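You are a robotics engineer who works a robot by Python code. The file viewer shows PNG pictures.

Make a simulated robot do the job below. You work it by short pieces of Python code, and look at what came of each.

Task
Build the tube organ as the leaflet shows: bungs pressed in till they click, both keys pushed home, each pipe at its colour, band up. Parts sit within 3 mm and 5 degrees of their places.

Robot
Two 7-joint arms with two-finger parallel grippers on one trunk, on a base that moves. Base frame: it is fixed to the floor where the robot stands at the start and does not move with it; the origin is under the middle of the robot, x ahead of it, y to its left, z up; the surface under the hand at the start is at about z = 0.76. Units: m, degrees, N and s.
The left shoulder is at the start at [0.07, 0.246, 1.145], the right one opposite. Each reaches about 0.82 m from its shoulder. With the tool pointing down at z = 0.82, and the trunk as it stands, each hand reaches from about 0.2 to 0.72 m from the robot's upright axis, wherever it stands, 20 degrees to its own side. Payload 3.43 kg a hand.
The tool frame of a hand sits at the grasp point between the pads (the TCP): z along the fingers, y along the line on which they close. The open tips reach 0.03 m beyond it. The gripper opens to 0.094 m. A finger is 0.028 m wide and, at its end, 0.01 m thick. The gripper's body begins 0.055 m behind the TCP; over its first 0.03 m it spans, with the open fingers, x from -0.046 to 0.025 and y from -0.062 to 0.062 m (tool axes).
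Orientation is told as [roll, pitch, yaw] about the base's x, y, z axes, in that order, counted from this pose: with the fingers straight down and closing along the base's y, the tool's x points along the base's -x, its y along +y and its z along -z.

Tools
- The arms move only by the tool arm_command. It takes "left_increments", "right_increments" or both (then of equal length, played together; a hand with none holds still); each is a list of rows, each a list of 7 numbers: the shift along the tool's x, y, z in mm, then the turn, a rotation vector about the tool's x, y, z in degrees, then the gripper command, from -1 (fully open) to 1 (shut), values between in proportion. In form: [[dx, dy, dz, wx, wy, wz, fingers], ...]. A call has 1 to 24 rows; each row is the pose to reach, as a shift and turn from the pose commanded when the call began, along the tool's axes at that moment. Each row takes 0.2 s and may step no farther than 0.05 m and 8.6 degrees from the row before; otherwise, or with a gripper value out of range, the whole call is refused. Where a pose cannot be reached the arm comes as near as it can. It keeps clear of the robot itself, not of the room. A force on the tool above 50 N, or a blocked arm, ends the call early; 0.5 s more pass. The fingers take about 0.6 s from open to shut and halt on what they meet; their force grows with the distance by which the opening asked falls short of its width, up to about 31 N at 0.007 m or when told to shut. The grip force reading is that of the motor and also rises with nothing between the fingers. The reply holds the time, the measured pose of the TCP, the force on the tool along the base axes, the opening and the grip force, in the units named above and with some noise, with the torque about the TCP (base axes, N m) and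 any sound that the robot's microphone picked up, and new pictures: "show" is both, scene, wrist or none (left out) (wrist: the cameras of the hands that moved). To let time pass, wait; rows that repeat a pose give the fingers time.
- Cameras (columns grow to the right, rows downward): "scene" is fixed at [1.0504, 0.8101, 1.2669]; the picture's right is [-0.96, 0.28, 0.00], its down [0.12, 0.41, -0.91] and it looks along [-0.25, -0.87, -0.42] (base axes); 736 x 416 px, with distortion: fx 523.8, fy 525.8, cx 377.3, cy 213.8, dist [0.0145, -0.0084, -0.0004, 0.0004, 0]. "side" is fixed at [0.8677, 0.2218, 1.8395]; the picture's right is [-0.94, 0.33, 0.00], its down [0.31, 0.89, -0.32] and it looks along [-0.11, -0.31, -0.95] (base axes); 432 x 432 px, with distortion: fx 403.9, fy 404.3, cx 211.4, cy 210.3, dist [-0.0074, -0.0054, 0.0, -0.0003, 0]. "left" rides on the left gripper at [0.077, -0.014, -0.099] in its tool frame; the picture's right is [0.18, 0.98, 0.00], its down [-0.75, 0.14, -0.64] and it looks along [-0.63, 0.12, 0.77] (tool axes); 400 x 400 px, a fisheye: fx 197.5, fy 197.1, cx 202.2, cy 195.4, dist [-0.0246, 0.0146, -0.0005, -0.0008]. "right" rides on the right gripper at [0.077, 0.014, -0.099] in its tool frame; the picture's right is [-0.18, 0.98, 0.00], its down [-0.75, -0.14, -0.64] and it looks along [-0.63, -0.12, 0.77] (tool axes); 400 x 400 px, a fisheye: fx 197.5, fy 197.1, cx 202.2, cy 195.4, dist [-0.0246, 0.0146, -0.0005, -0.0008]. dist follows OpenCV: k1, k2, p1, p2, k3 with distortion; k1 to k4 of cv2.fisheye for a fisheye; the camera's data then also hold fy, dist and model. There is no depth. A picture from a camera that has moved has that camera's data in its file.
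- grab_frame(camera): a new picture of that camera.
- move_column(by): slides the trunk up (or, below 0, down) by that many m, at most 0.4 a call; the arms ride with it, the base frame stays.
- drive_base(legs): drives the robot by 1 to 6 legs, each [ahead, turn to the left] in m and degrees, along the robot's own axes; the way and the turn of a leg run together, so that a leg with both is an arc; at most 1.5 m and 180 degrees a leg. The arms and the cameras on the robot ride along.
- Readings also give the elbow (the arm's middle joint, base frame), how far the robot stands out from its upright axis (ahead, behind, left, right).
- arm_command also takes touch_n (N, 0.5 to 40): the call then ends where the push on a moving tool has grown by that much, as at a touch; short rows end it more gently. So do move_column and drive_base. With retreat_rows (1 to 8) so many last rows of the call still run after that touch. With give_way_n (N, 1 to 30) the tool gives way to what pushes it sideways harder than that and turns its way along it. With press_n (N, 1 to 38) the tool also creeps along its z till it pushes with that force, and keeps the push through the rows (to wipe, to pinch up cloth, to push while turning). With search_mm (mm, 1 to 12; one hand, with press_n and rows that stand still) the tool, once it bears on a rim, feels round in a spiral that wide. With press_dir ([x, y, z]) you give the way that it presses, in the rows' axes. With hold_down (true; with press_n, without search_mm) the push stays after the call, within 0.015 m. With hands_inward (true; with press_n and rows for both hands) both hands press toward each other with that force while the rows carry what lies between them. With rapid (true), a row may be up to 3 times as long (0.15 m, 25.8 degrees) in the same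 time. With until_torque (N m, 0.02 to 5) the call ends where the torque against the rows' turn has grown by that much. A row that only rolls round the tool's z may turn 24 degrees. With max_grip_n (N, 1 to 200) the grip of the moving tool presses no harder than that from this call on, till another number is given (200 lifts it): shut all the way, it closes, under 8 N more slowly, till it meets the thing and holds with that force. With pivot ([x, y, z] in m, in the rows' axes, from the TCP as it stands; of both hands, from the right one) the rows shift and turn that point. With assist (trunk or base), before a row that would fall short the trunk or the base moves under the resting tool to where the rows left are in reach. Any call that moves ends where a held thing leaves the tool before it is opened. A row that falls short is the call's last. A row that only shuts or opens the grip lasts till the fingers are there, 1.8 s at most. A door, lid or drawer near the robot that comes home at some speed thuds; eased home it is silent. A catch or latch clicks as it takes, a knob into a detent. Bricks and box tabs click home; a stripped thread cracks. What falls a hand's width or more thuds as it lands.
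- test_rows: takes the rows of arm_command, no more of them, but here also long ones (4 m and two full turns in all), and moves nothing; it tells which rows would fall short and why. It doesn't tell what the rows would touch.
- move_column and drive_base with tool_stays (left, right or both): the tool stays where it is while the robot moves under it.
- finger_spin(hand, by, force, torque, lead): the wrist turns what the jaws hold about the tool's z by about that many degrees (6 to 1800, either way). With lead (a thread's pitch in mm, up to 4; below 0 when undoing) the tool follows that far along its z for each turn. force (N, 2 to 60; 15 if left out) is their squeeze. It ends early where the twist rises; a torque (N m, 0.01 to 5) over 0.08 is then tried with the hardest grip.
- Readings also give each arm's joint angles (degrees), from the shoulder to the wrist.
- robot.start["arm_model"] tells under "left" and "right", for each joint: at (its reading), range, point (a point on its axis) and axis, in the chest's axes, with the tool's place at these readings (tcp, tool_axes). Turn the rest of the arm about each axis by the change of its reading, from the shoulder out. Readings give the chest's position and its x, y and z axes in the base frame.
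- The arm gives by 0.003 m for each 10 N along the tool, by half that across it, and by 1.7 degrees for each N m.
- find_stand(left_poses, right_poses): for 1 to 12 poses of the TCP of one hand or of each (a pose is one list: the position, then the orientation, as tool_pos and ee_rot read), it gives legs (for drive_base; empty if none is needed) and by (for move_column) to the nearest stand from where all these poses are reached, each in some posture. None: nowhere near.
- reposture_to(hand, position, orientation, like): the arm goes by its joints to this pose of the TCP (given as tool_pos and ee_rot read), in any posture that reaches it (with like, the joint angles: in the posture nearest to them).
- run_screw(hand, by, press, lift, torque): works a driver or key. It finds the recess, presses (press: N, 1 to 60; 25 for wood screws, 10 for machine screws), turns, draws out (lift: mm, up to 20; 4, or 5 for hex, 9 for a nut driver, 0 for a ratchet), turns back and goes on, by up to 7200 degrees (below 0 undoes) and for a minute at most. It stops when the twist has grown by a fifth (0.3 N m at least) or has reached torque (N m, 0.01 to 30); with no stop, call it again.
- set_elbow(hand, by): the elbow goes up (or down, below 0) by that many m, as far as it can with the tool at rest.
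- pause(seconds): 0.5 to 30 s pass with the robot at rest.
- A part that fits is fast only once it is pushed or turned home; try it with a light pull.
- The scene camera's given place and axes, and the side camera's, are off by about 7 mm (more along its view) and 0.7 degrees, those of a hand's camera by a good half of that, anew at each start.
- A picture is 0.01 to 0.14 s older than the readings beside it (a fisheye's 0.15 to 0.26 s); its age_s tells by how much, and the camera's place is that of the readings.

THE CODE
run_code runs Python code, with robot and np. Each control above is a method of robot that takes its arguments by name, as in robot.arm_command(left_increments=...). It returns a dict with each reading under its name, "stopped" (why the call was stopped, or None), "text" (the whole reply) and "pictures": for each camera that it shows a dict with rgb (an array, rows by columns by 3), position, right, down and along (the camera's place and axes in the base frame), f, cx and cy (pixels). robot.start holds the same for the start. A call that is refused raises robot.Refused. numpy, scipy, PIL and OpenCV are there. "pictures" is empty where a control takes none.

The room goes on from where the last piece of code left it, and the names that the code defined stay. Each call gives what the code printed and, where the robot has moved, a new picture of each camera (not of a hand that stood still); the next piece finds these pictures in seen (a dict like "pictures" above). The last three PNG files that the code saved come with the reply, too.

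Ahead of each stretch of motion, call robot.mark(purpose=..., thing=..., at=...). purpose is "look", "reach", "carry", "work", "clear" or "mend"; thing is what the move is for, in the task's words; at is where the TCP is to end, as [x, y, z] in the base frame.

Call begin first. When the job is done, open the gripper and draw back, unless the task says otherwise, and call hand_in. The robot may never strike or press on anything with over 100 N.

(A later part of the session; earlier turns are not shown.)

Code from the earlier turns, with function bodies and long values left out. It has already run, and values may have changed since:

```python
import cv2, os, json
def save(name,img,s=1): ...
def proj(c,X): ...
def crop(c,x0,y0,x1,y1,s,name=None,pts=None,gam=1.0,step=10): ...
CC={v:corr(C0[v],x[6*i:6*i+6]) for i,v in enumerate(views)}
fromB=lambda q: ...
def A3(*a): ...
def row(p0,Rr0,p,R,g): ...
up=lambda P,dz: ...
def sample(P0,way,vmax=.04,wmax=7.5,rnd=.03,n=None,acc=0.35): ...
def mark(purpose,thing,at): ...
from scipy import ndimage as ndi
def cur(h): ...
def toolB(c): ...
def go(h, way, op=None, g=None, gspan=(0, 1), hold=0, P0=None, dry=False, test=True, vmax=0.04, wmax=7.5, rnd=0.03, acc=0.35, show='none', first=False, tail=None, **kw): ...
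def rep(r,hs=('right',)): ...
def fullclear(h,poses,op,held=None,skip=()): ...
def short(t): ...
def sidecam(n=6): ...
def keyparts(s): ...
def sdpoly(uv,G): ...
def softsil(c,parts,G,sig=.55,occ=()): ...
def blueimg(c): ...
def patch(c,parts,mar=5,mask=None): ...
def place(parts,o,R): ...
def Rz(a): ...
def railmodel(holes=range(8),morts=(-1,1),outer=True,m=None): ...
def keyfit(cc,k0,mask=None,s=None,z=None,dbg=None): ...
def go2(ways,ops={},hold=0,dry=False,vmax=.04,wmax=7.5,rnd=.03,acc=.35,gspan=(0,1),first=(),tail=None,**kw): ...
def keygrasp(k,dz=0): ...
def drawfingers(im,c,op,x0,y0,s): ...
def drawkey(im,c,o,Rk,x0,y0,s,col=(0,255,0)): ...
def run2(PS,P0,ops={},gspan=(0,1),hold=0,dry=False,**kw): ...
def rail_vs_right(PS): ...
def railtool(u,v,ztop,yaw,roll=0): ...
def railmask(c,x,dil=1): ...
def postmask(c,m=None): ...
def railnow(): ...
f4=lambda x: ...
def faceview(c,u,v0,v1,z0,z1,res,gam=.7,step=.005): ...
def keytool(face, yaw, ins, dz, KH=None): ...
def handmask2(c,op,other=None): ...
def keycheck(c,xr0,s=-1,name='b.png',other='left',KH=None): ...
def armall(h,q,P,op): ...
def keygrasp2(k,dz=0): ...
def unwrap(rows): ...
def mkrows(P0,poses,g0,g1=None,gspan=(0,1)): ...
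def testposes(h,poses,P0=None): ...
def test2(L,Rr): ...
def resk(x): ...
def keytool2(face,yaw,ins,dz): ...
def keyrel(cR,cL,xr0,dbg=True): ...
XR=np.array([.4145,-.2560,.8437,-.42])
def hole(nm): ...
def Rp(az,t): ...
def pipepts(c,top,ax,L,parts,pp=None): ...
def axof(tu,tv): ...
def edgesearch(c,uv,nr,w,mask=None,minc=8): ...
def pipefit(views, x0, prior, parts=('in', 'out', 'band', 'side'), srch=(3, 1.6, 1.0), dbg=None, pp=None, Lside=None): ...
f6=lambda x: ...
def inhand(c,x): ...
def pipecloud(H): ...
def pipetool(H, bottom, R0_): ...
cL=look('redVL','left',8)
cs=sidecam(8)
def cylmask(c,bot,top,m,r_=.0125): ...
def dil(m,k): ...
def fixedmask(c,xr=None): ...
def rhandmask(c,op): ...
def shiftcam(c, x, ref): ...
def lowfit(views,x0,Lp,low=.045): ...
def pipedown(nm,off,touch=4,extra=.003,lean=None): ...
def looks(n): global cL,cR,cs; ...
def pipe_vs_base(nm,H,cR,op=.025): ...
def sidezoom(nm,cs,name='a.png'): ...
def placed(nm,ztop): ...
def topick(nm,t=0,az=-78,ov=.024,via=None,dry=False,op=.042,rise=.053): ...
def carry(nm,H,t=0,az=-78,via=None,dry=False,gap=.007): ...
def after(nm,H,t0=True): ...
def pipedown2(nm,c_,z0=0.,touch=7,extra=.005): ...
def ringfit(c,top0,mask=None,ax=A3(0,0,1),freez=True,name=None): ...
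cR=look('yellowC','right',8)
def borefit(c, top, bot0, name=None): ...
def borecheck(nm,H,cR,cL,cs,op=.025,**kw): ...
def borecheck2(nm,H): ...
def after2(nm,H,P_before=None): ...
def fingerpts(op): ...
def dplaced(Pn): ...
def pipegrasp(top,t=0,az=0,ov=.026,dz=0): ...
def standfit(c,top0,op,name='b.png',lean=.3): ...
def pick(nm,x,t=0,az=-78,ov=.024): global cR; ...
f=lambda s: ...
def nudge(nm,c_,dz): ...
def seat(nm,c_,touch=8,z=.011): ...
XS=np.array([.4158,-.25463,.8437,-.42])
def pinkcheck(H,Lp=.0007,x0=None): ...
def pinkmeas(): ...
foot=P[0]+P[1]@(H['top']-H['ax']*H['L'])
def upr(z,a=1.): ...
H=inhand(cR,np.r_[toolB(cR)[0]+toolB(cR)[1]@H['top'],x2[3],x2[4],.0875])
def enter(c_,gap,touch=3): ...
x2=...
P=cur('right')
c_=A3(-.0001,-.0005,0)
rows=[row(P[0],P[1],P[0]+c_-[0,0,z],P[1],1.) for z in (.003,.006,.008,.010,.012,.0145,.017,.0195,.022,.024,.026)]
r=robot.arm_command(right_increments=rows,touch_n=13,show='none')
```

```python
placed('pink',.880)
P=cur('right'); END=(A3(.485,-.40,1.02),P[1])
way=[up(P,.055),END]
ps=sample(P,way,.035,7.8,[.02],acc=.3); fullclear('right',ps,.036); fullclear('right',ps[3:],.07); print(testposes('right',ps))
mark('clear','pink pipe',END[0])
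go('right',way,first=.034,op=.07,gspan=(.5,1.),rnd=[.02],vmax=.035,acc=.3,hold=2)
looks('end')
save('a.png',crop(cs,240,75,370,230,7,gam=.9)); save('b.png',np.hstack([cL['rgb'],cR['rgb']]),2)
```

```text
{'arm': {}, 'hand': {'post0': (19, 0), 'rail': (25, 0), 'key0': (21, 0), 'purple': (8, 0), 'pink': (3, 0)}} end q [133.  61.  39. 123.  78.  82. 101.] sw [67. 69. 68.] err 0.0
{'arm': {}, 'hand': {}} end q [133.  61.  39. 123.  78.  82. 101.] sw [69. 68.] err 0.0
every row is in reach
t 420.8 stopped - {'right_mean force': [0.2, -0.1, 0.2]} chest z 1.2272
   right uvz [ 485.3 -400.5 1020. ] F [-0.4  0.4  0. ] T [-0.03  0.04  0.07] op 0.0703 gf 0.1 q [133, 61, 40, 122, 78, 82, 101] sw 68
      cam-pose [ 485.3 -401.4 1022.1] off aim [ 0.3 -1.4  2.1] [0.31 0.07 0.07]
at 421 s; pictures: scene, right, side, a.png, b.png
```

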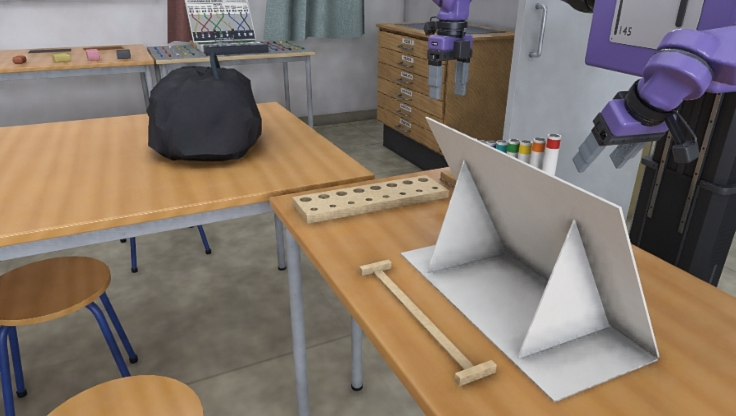

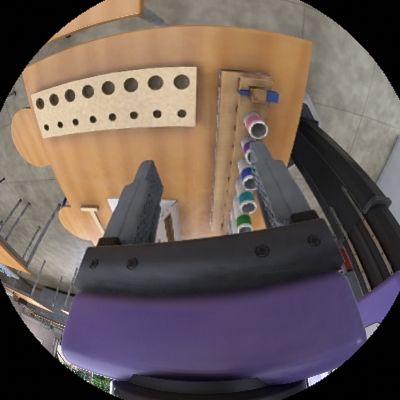

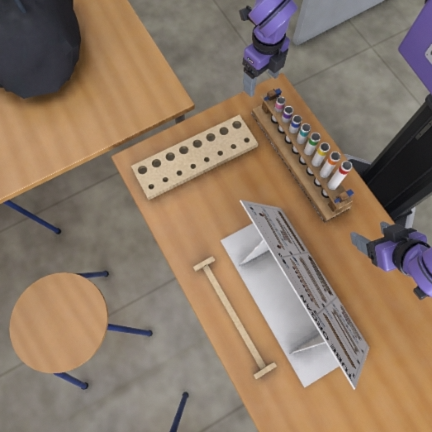

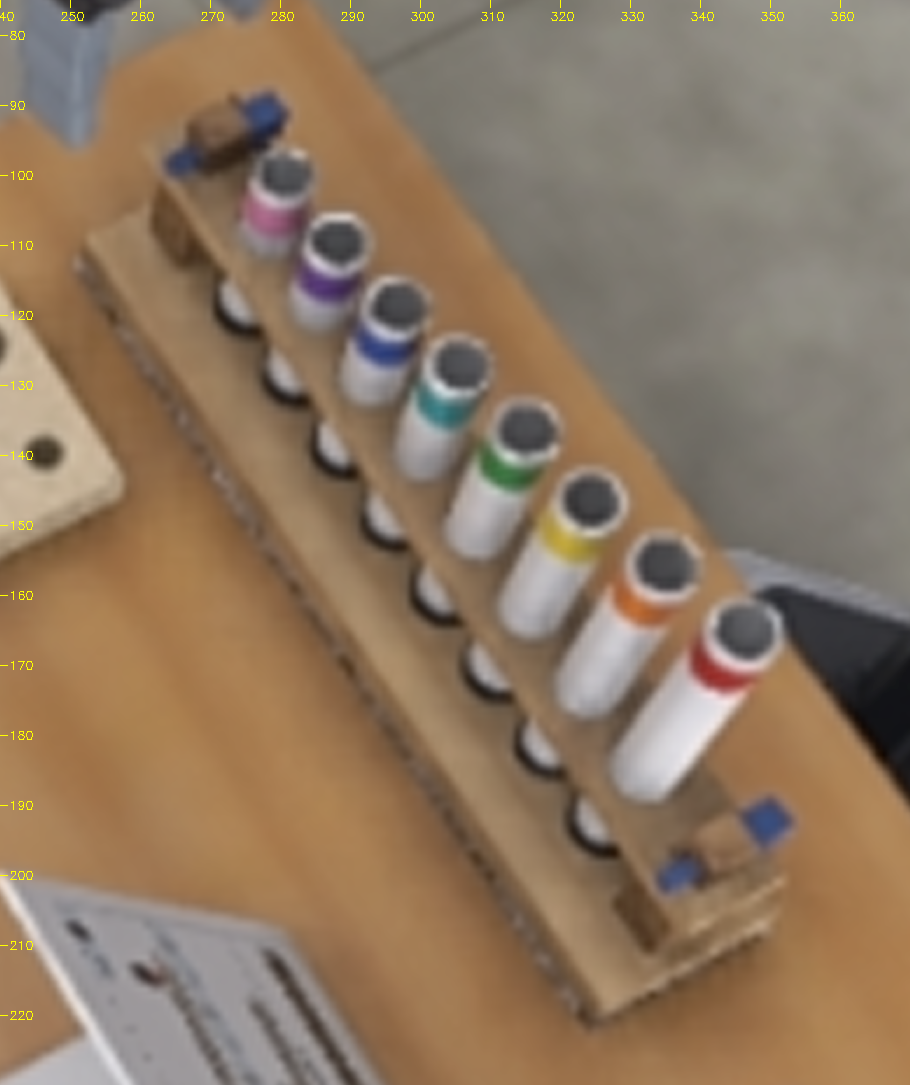

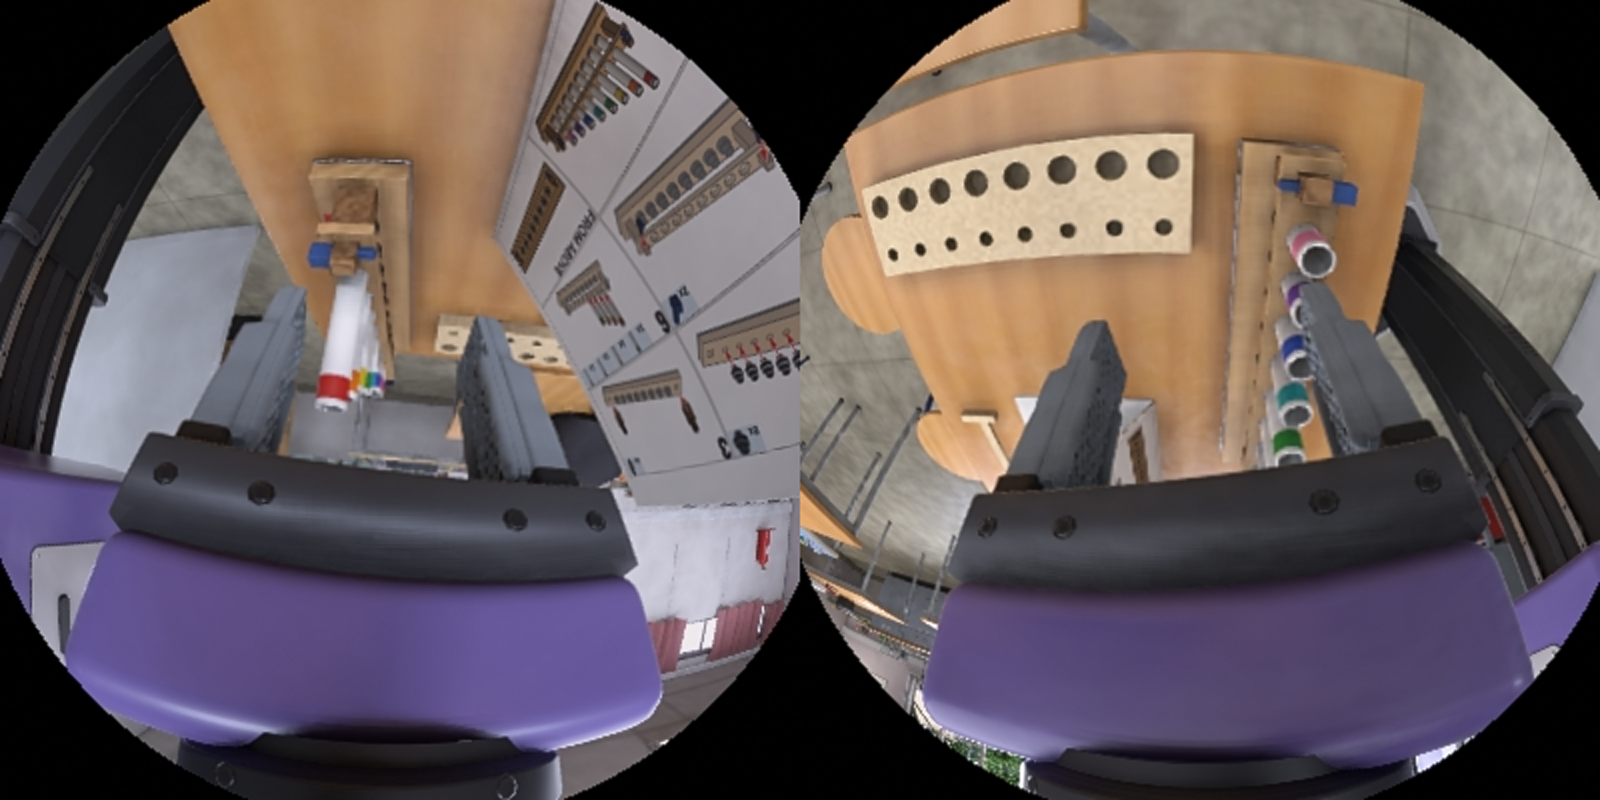

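```python
names=['red','orange','yellow','green','teal','blue','purple','pink']
s2=shiftcam(cs,XS,XR); ims=[]
th=np.linspace(0,2*np.pi,40)
for nm in names:
    h=hole(nm); ctr=proj(s2,fromB(A3(h[0],h[1],.792))); a=ctr-8; S=20
    im=crop(cs,a[0],a[1],a[0]+16,a[1]+16,S,gam=.9)[:318,:318].copy()
    for z,col in ((.792,(255,0,0)),(.802,(0,255,255))):
        ring=np.c_[h[0]+.0125*np.cos(th),h[1]+.0125*np.sin(th),np.full(40,z)]
        for q_ in (proj(s2,fromB(ring))-a)*S: cv2.circle(im,tuple(np.round(q_).astype(int)),1,col,-1)
    cv2.putText(im,nm,(200,305),0,.8,(255,255,255),2); ims.append(im)
save('a.png',np.vstack([np.hstack(ims[:4]),np.hstack(ims[4:])]))
k1=crop(cL,140,95,210,165,9,gam=.9); k2=crop(cR,222,65,292,135,9,gam=.9)
save('b.png',np.hstack([k1[:628,:628],k2[:628,:628]]))
save('c.png',crop(cL,255,0,400,170,7,gam=.9))
```

```text
at 421 s; pictures: a.png, b.png, c.png
```

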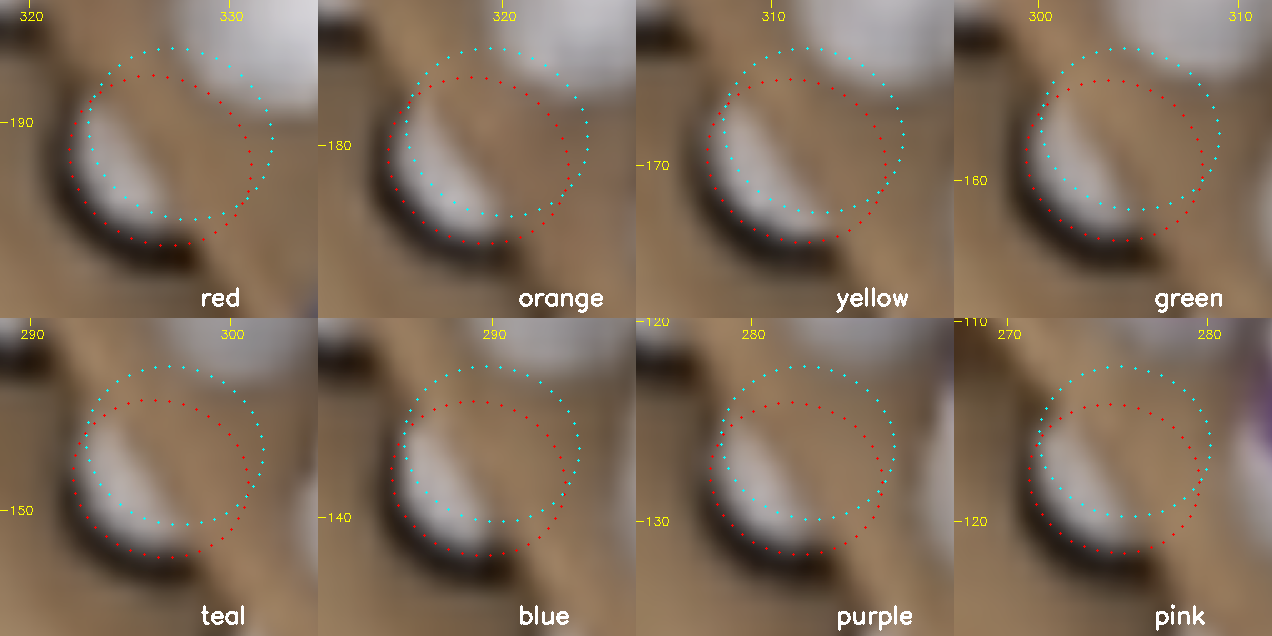

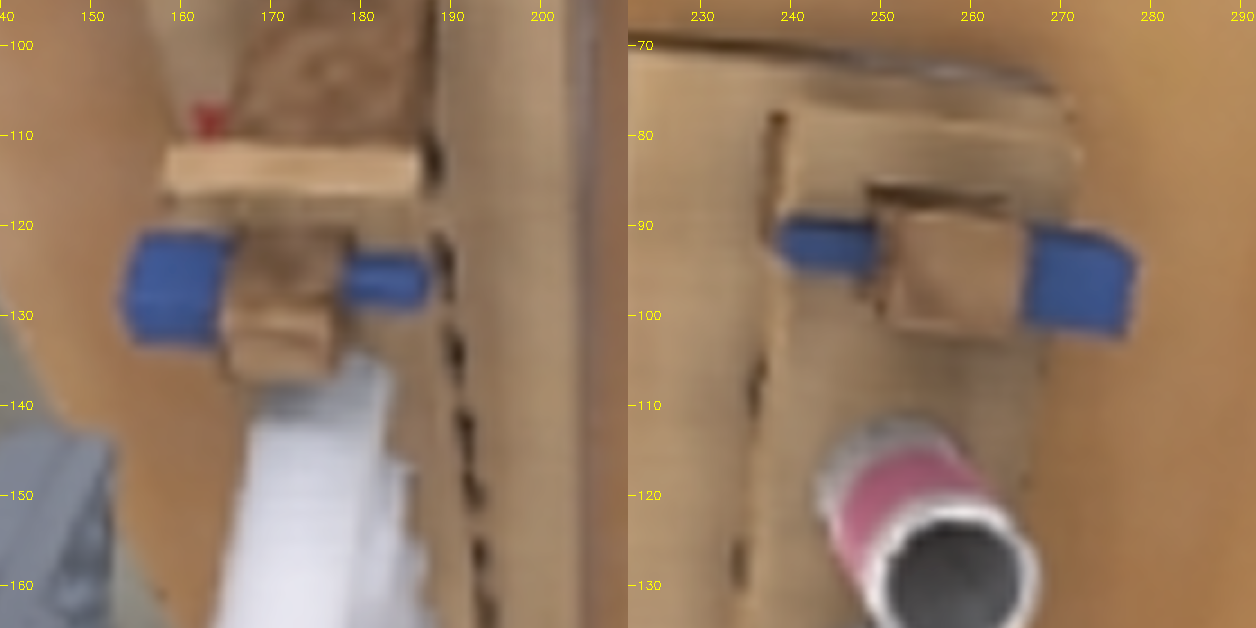

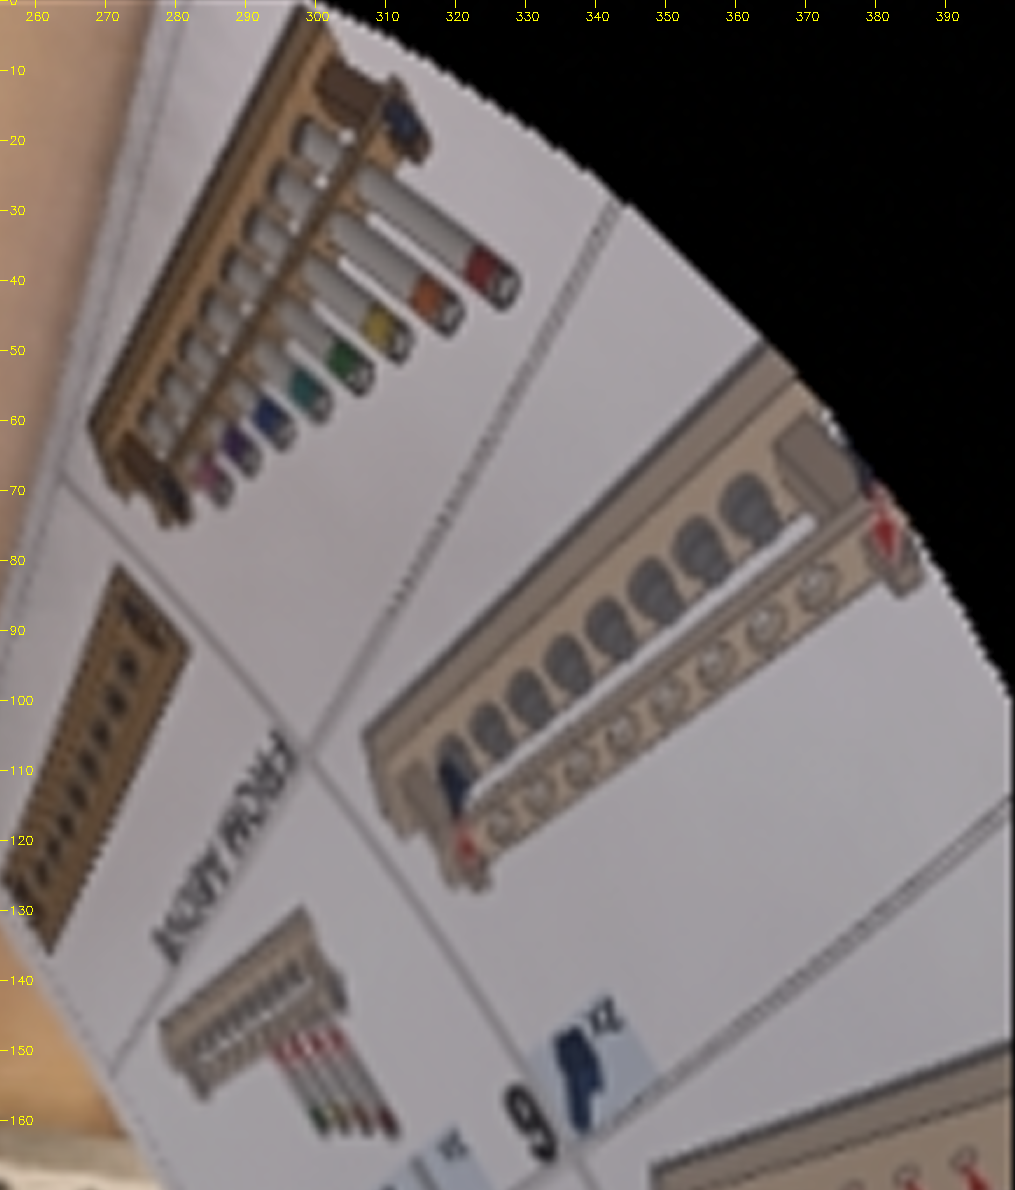

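```python
cs=sidecam(24); s2=shiftcam(cs,XS,XR); g=cs['rgb'].astype(float)
angs=np.radians(np.arange(-10,51,6)); rs=np.arange(.006,.021,.0001)
for nm in names:
    h=hole(nm); P_=np.stack([h[0]+rs[None]*np.cos(angs)[:,None],h[1]+rs[None]*np.sin(angs)[:,None],np.full((len(angs),len(rs)),.792)],-1)
    uv=proj(s2,fromB(P_)); V=np.stack([ndi.map_coordinates(g[...,k],[uv[...,1],uv[...,0]],order=3) for k in range(3)],-1).mean(0)
    B=V[:,2]; Rr=V[:,0]; k=Rr.argmin(); hiB=B[:k].max(); e1=rs[np.where(B[:k]>(hiB+B[k])/2)[0][-1]]; e2=rs[k+np.where(Rr[k:]>(Rr[-1]+Rr[k])/2)[0][0]]
    print(nm,'foot edge',round(e1*1e3,1),'flange edge',round(e2*1e3,1),'dark width',round((e2-e1)*1e3,1),'white',round(hiB),'dark',round(Rr[k]))
fr=[robot.grab_frame(camera='scene')['pictures']['scene'] for i in range(12)]
sc=dict(fr[0]); sc['rgb']=np.mean([f_['rgb'] for f_ in fr],0).astype(np.uint8); sc['cam']='scene'
save('a.png',crop(sc,480,120,575,185,13,gam=1.))
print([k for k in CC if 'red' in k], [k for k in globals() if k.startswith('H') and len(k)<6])
```

```text
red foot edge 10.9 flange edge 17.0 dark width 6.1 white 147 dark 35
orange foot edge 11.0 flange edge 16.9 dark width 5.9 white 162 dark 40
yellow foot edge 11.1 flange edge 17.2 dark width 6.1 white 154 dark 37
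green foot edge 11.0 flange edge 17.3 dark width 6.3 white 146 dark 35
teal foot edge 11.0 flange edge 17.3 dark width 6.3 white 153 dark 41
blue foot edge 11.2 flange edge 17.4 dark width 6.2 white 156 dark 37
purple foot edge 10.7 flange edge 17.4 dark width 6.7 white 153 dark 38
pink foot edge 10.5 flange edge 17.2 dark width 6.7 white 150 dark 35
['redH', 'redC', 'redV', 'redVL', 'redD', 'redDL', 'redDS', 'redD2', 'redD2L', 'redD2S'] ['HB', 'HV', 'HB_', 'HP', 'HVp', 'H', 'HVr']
at 421 s; pictures: a.png
```

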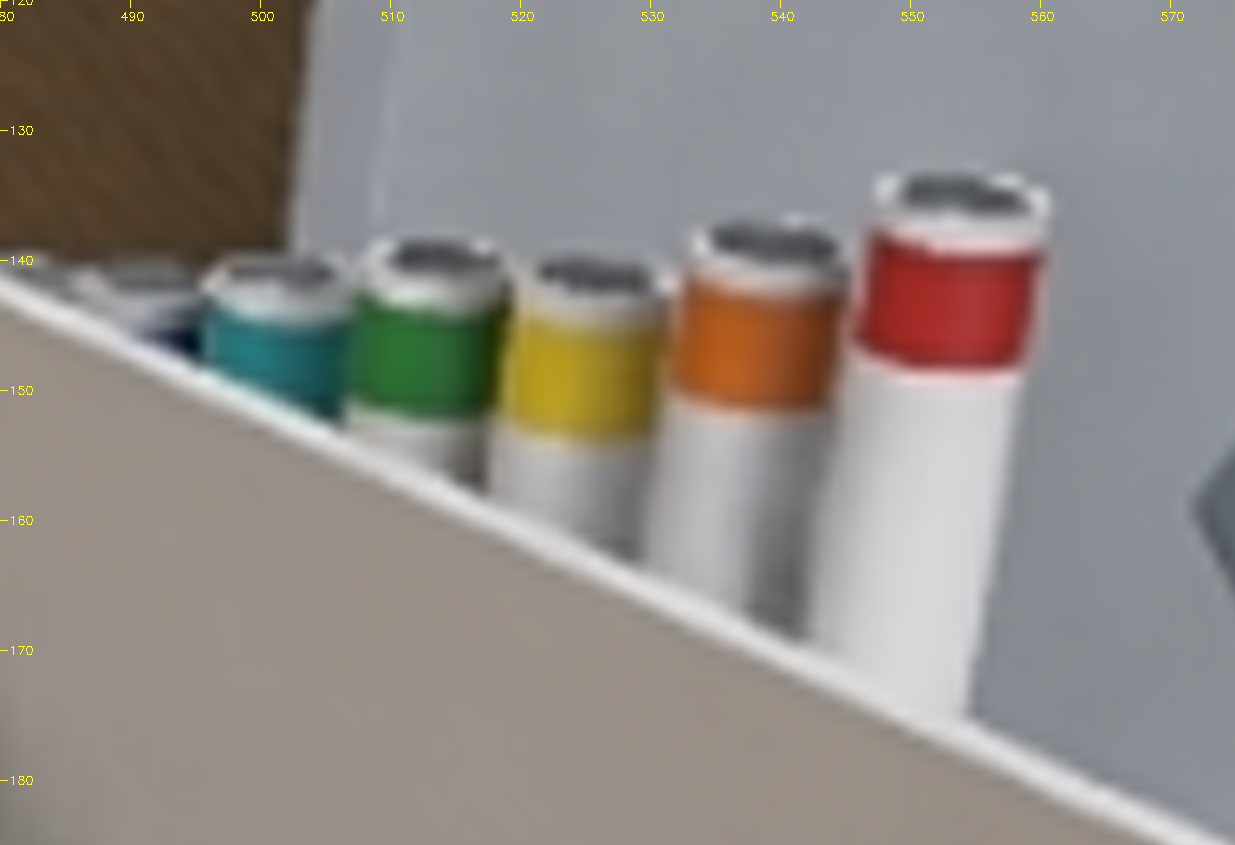

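```python
tops={'red':(553.9,135.0),'orange':(539.5,138.8),'yellow':(525.7,141.2),'green':(513.7,139.8),'teal':(501.7,141.0),'blue':(491.2,141.3)}
ratio=dict(zip(names,2**(-np.array([0,2,4,5,7,9,11,12])/12)))
Z=[]
for nm,px in tops.items():
    h=hole(nm); zs=np.arange(.85,1.,.0001); uv=proj(sc,fromB(np.c_[np.full(len(zs),h[0]),np.full(len(zs),h[1]),zs])); k=abs(uv[:,1]-px[1]).argmin(); Z.append(zs[k]); print(nm,round(zs[k]*1e3,1),'col off',round(uv[k,0]-px[0],1))
rr=np.array([ratio[n] for n in tops]); pf=np.polyfit(rr,Z,1); print('slope',pf,'residual mm',((np.array(Z)-np.polyval(pf,rr))*1e3).round(1))
r=robot.pause(seconds=.5); rep(r,('right','left'))
```

```text
red 971.3 col off 4.8
orange 953.2 col off 4.7
yellow 937.6 col off 5.2
green 930.2 col off 5.1
teal 916.9 col off 5.5
blue 905.7 col off 5.2
slope [0.162 0.809] residual mm [ 0.2 -0.2 -0.  -0.2 -0.2  0.4]
t 421.4 stopped - {'left_mean force': [0.4, -0.1, 0.2], 'right_mean force': [0.2, -0.3, -0.3]} chest z 1.2272
   right uvz [ 485.5 -400.5 1020.1] F [-0.5 -0.2 -0.3] T [ 0.   -0.04  0.01] op 0.0703 gf 0.0 q [133, 61, 40, 122, 78, 82, 101] sw 68
   left uvz [471.6  52.1 990.9] F [-0.1  0.4 -0.7] T [ 0.    0.   -0.02] op 0.0616 gf 0.0 q [111, 76, 53, 126, -47, -62, -45] sw 79
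at 421 s; pictures: scene, side
```

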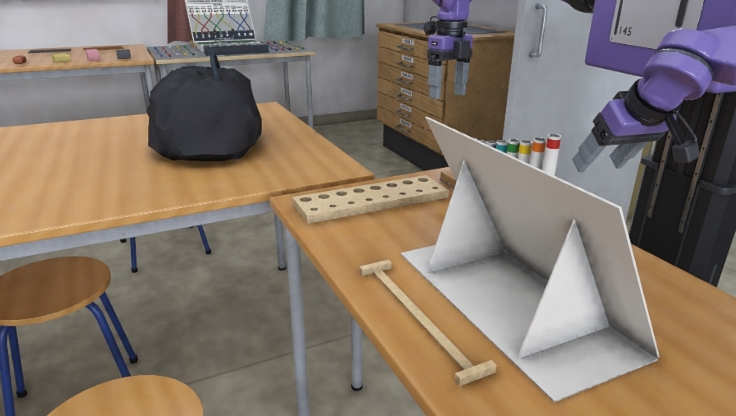

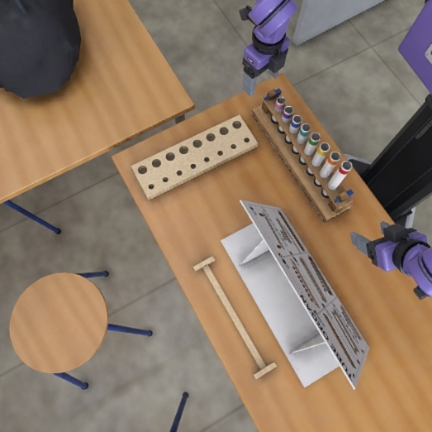

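Request:
hand_in()

```text
Handed in.
```

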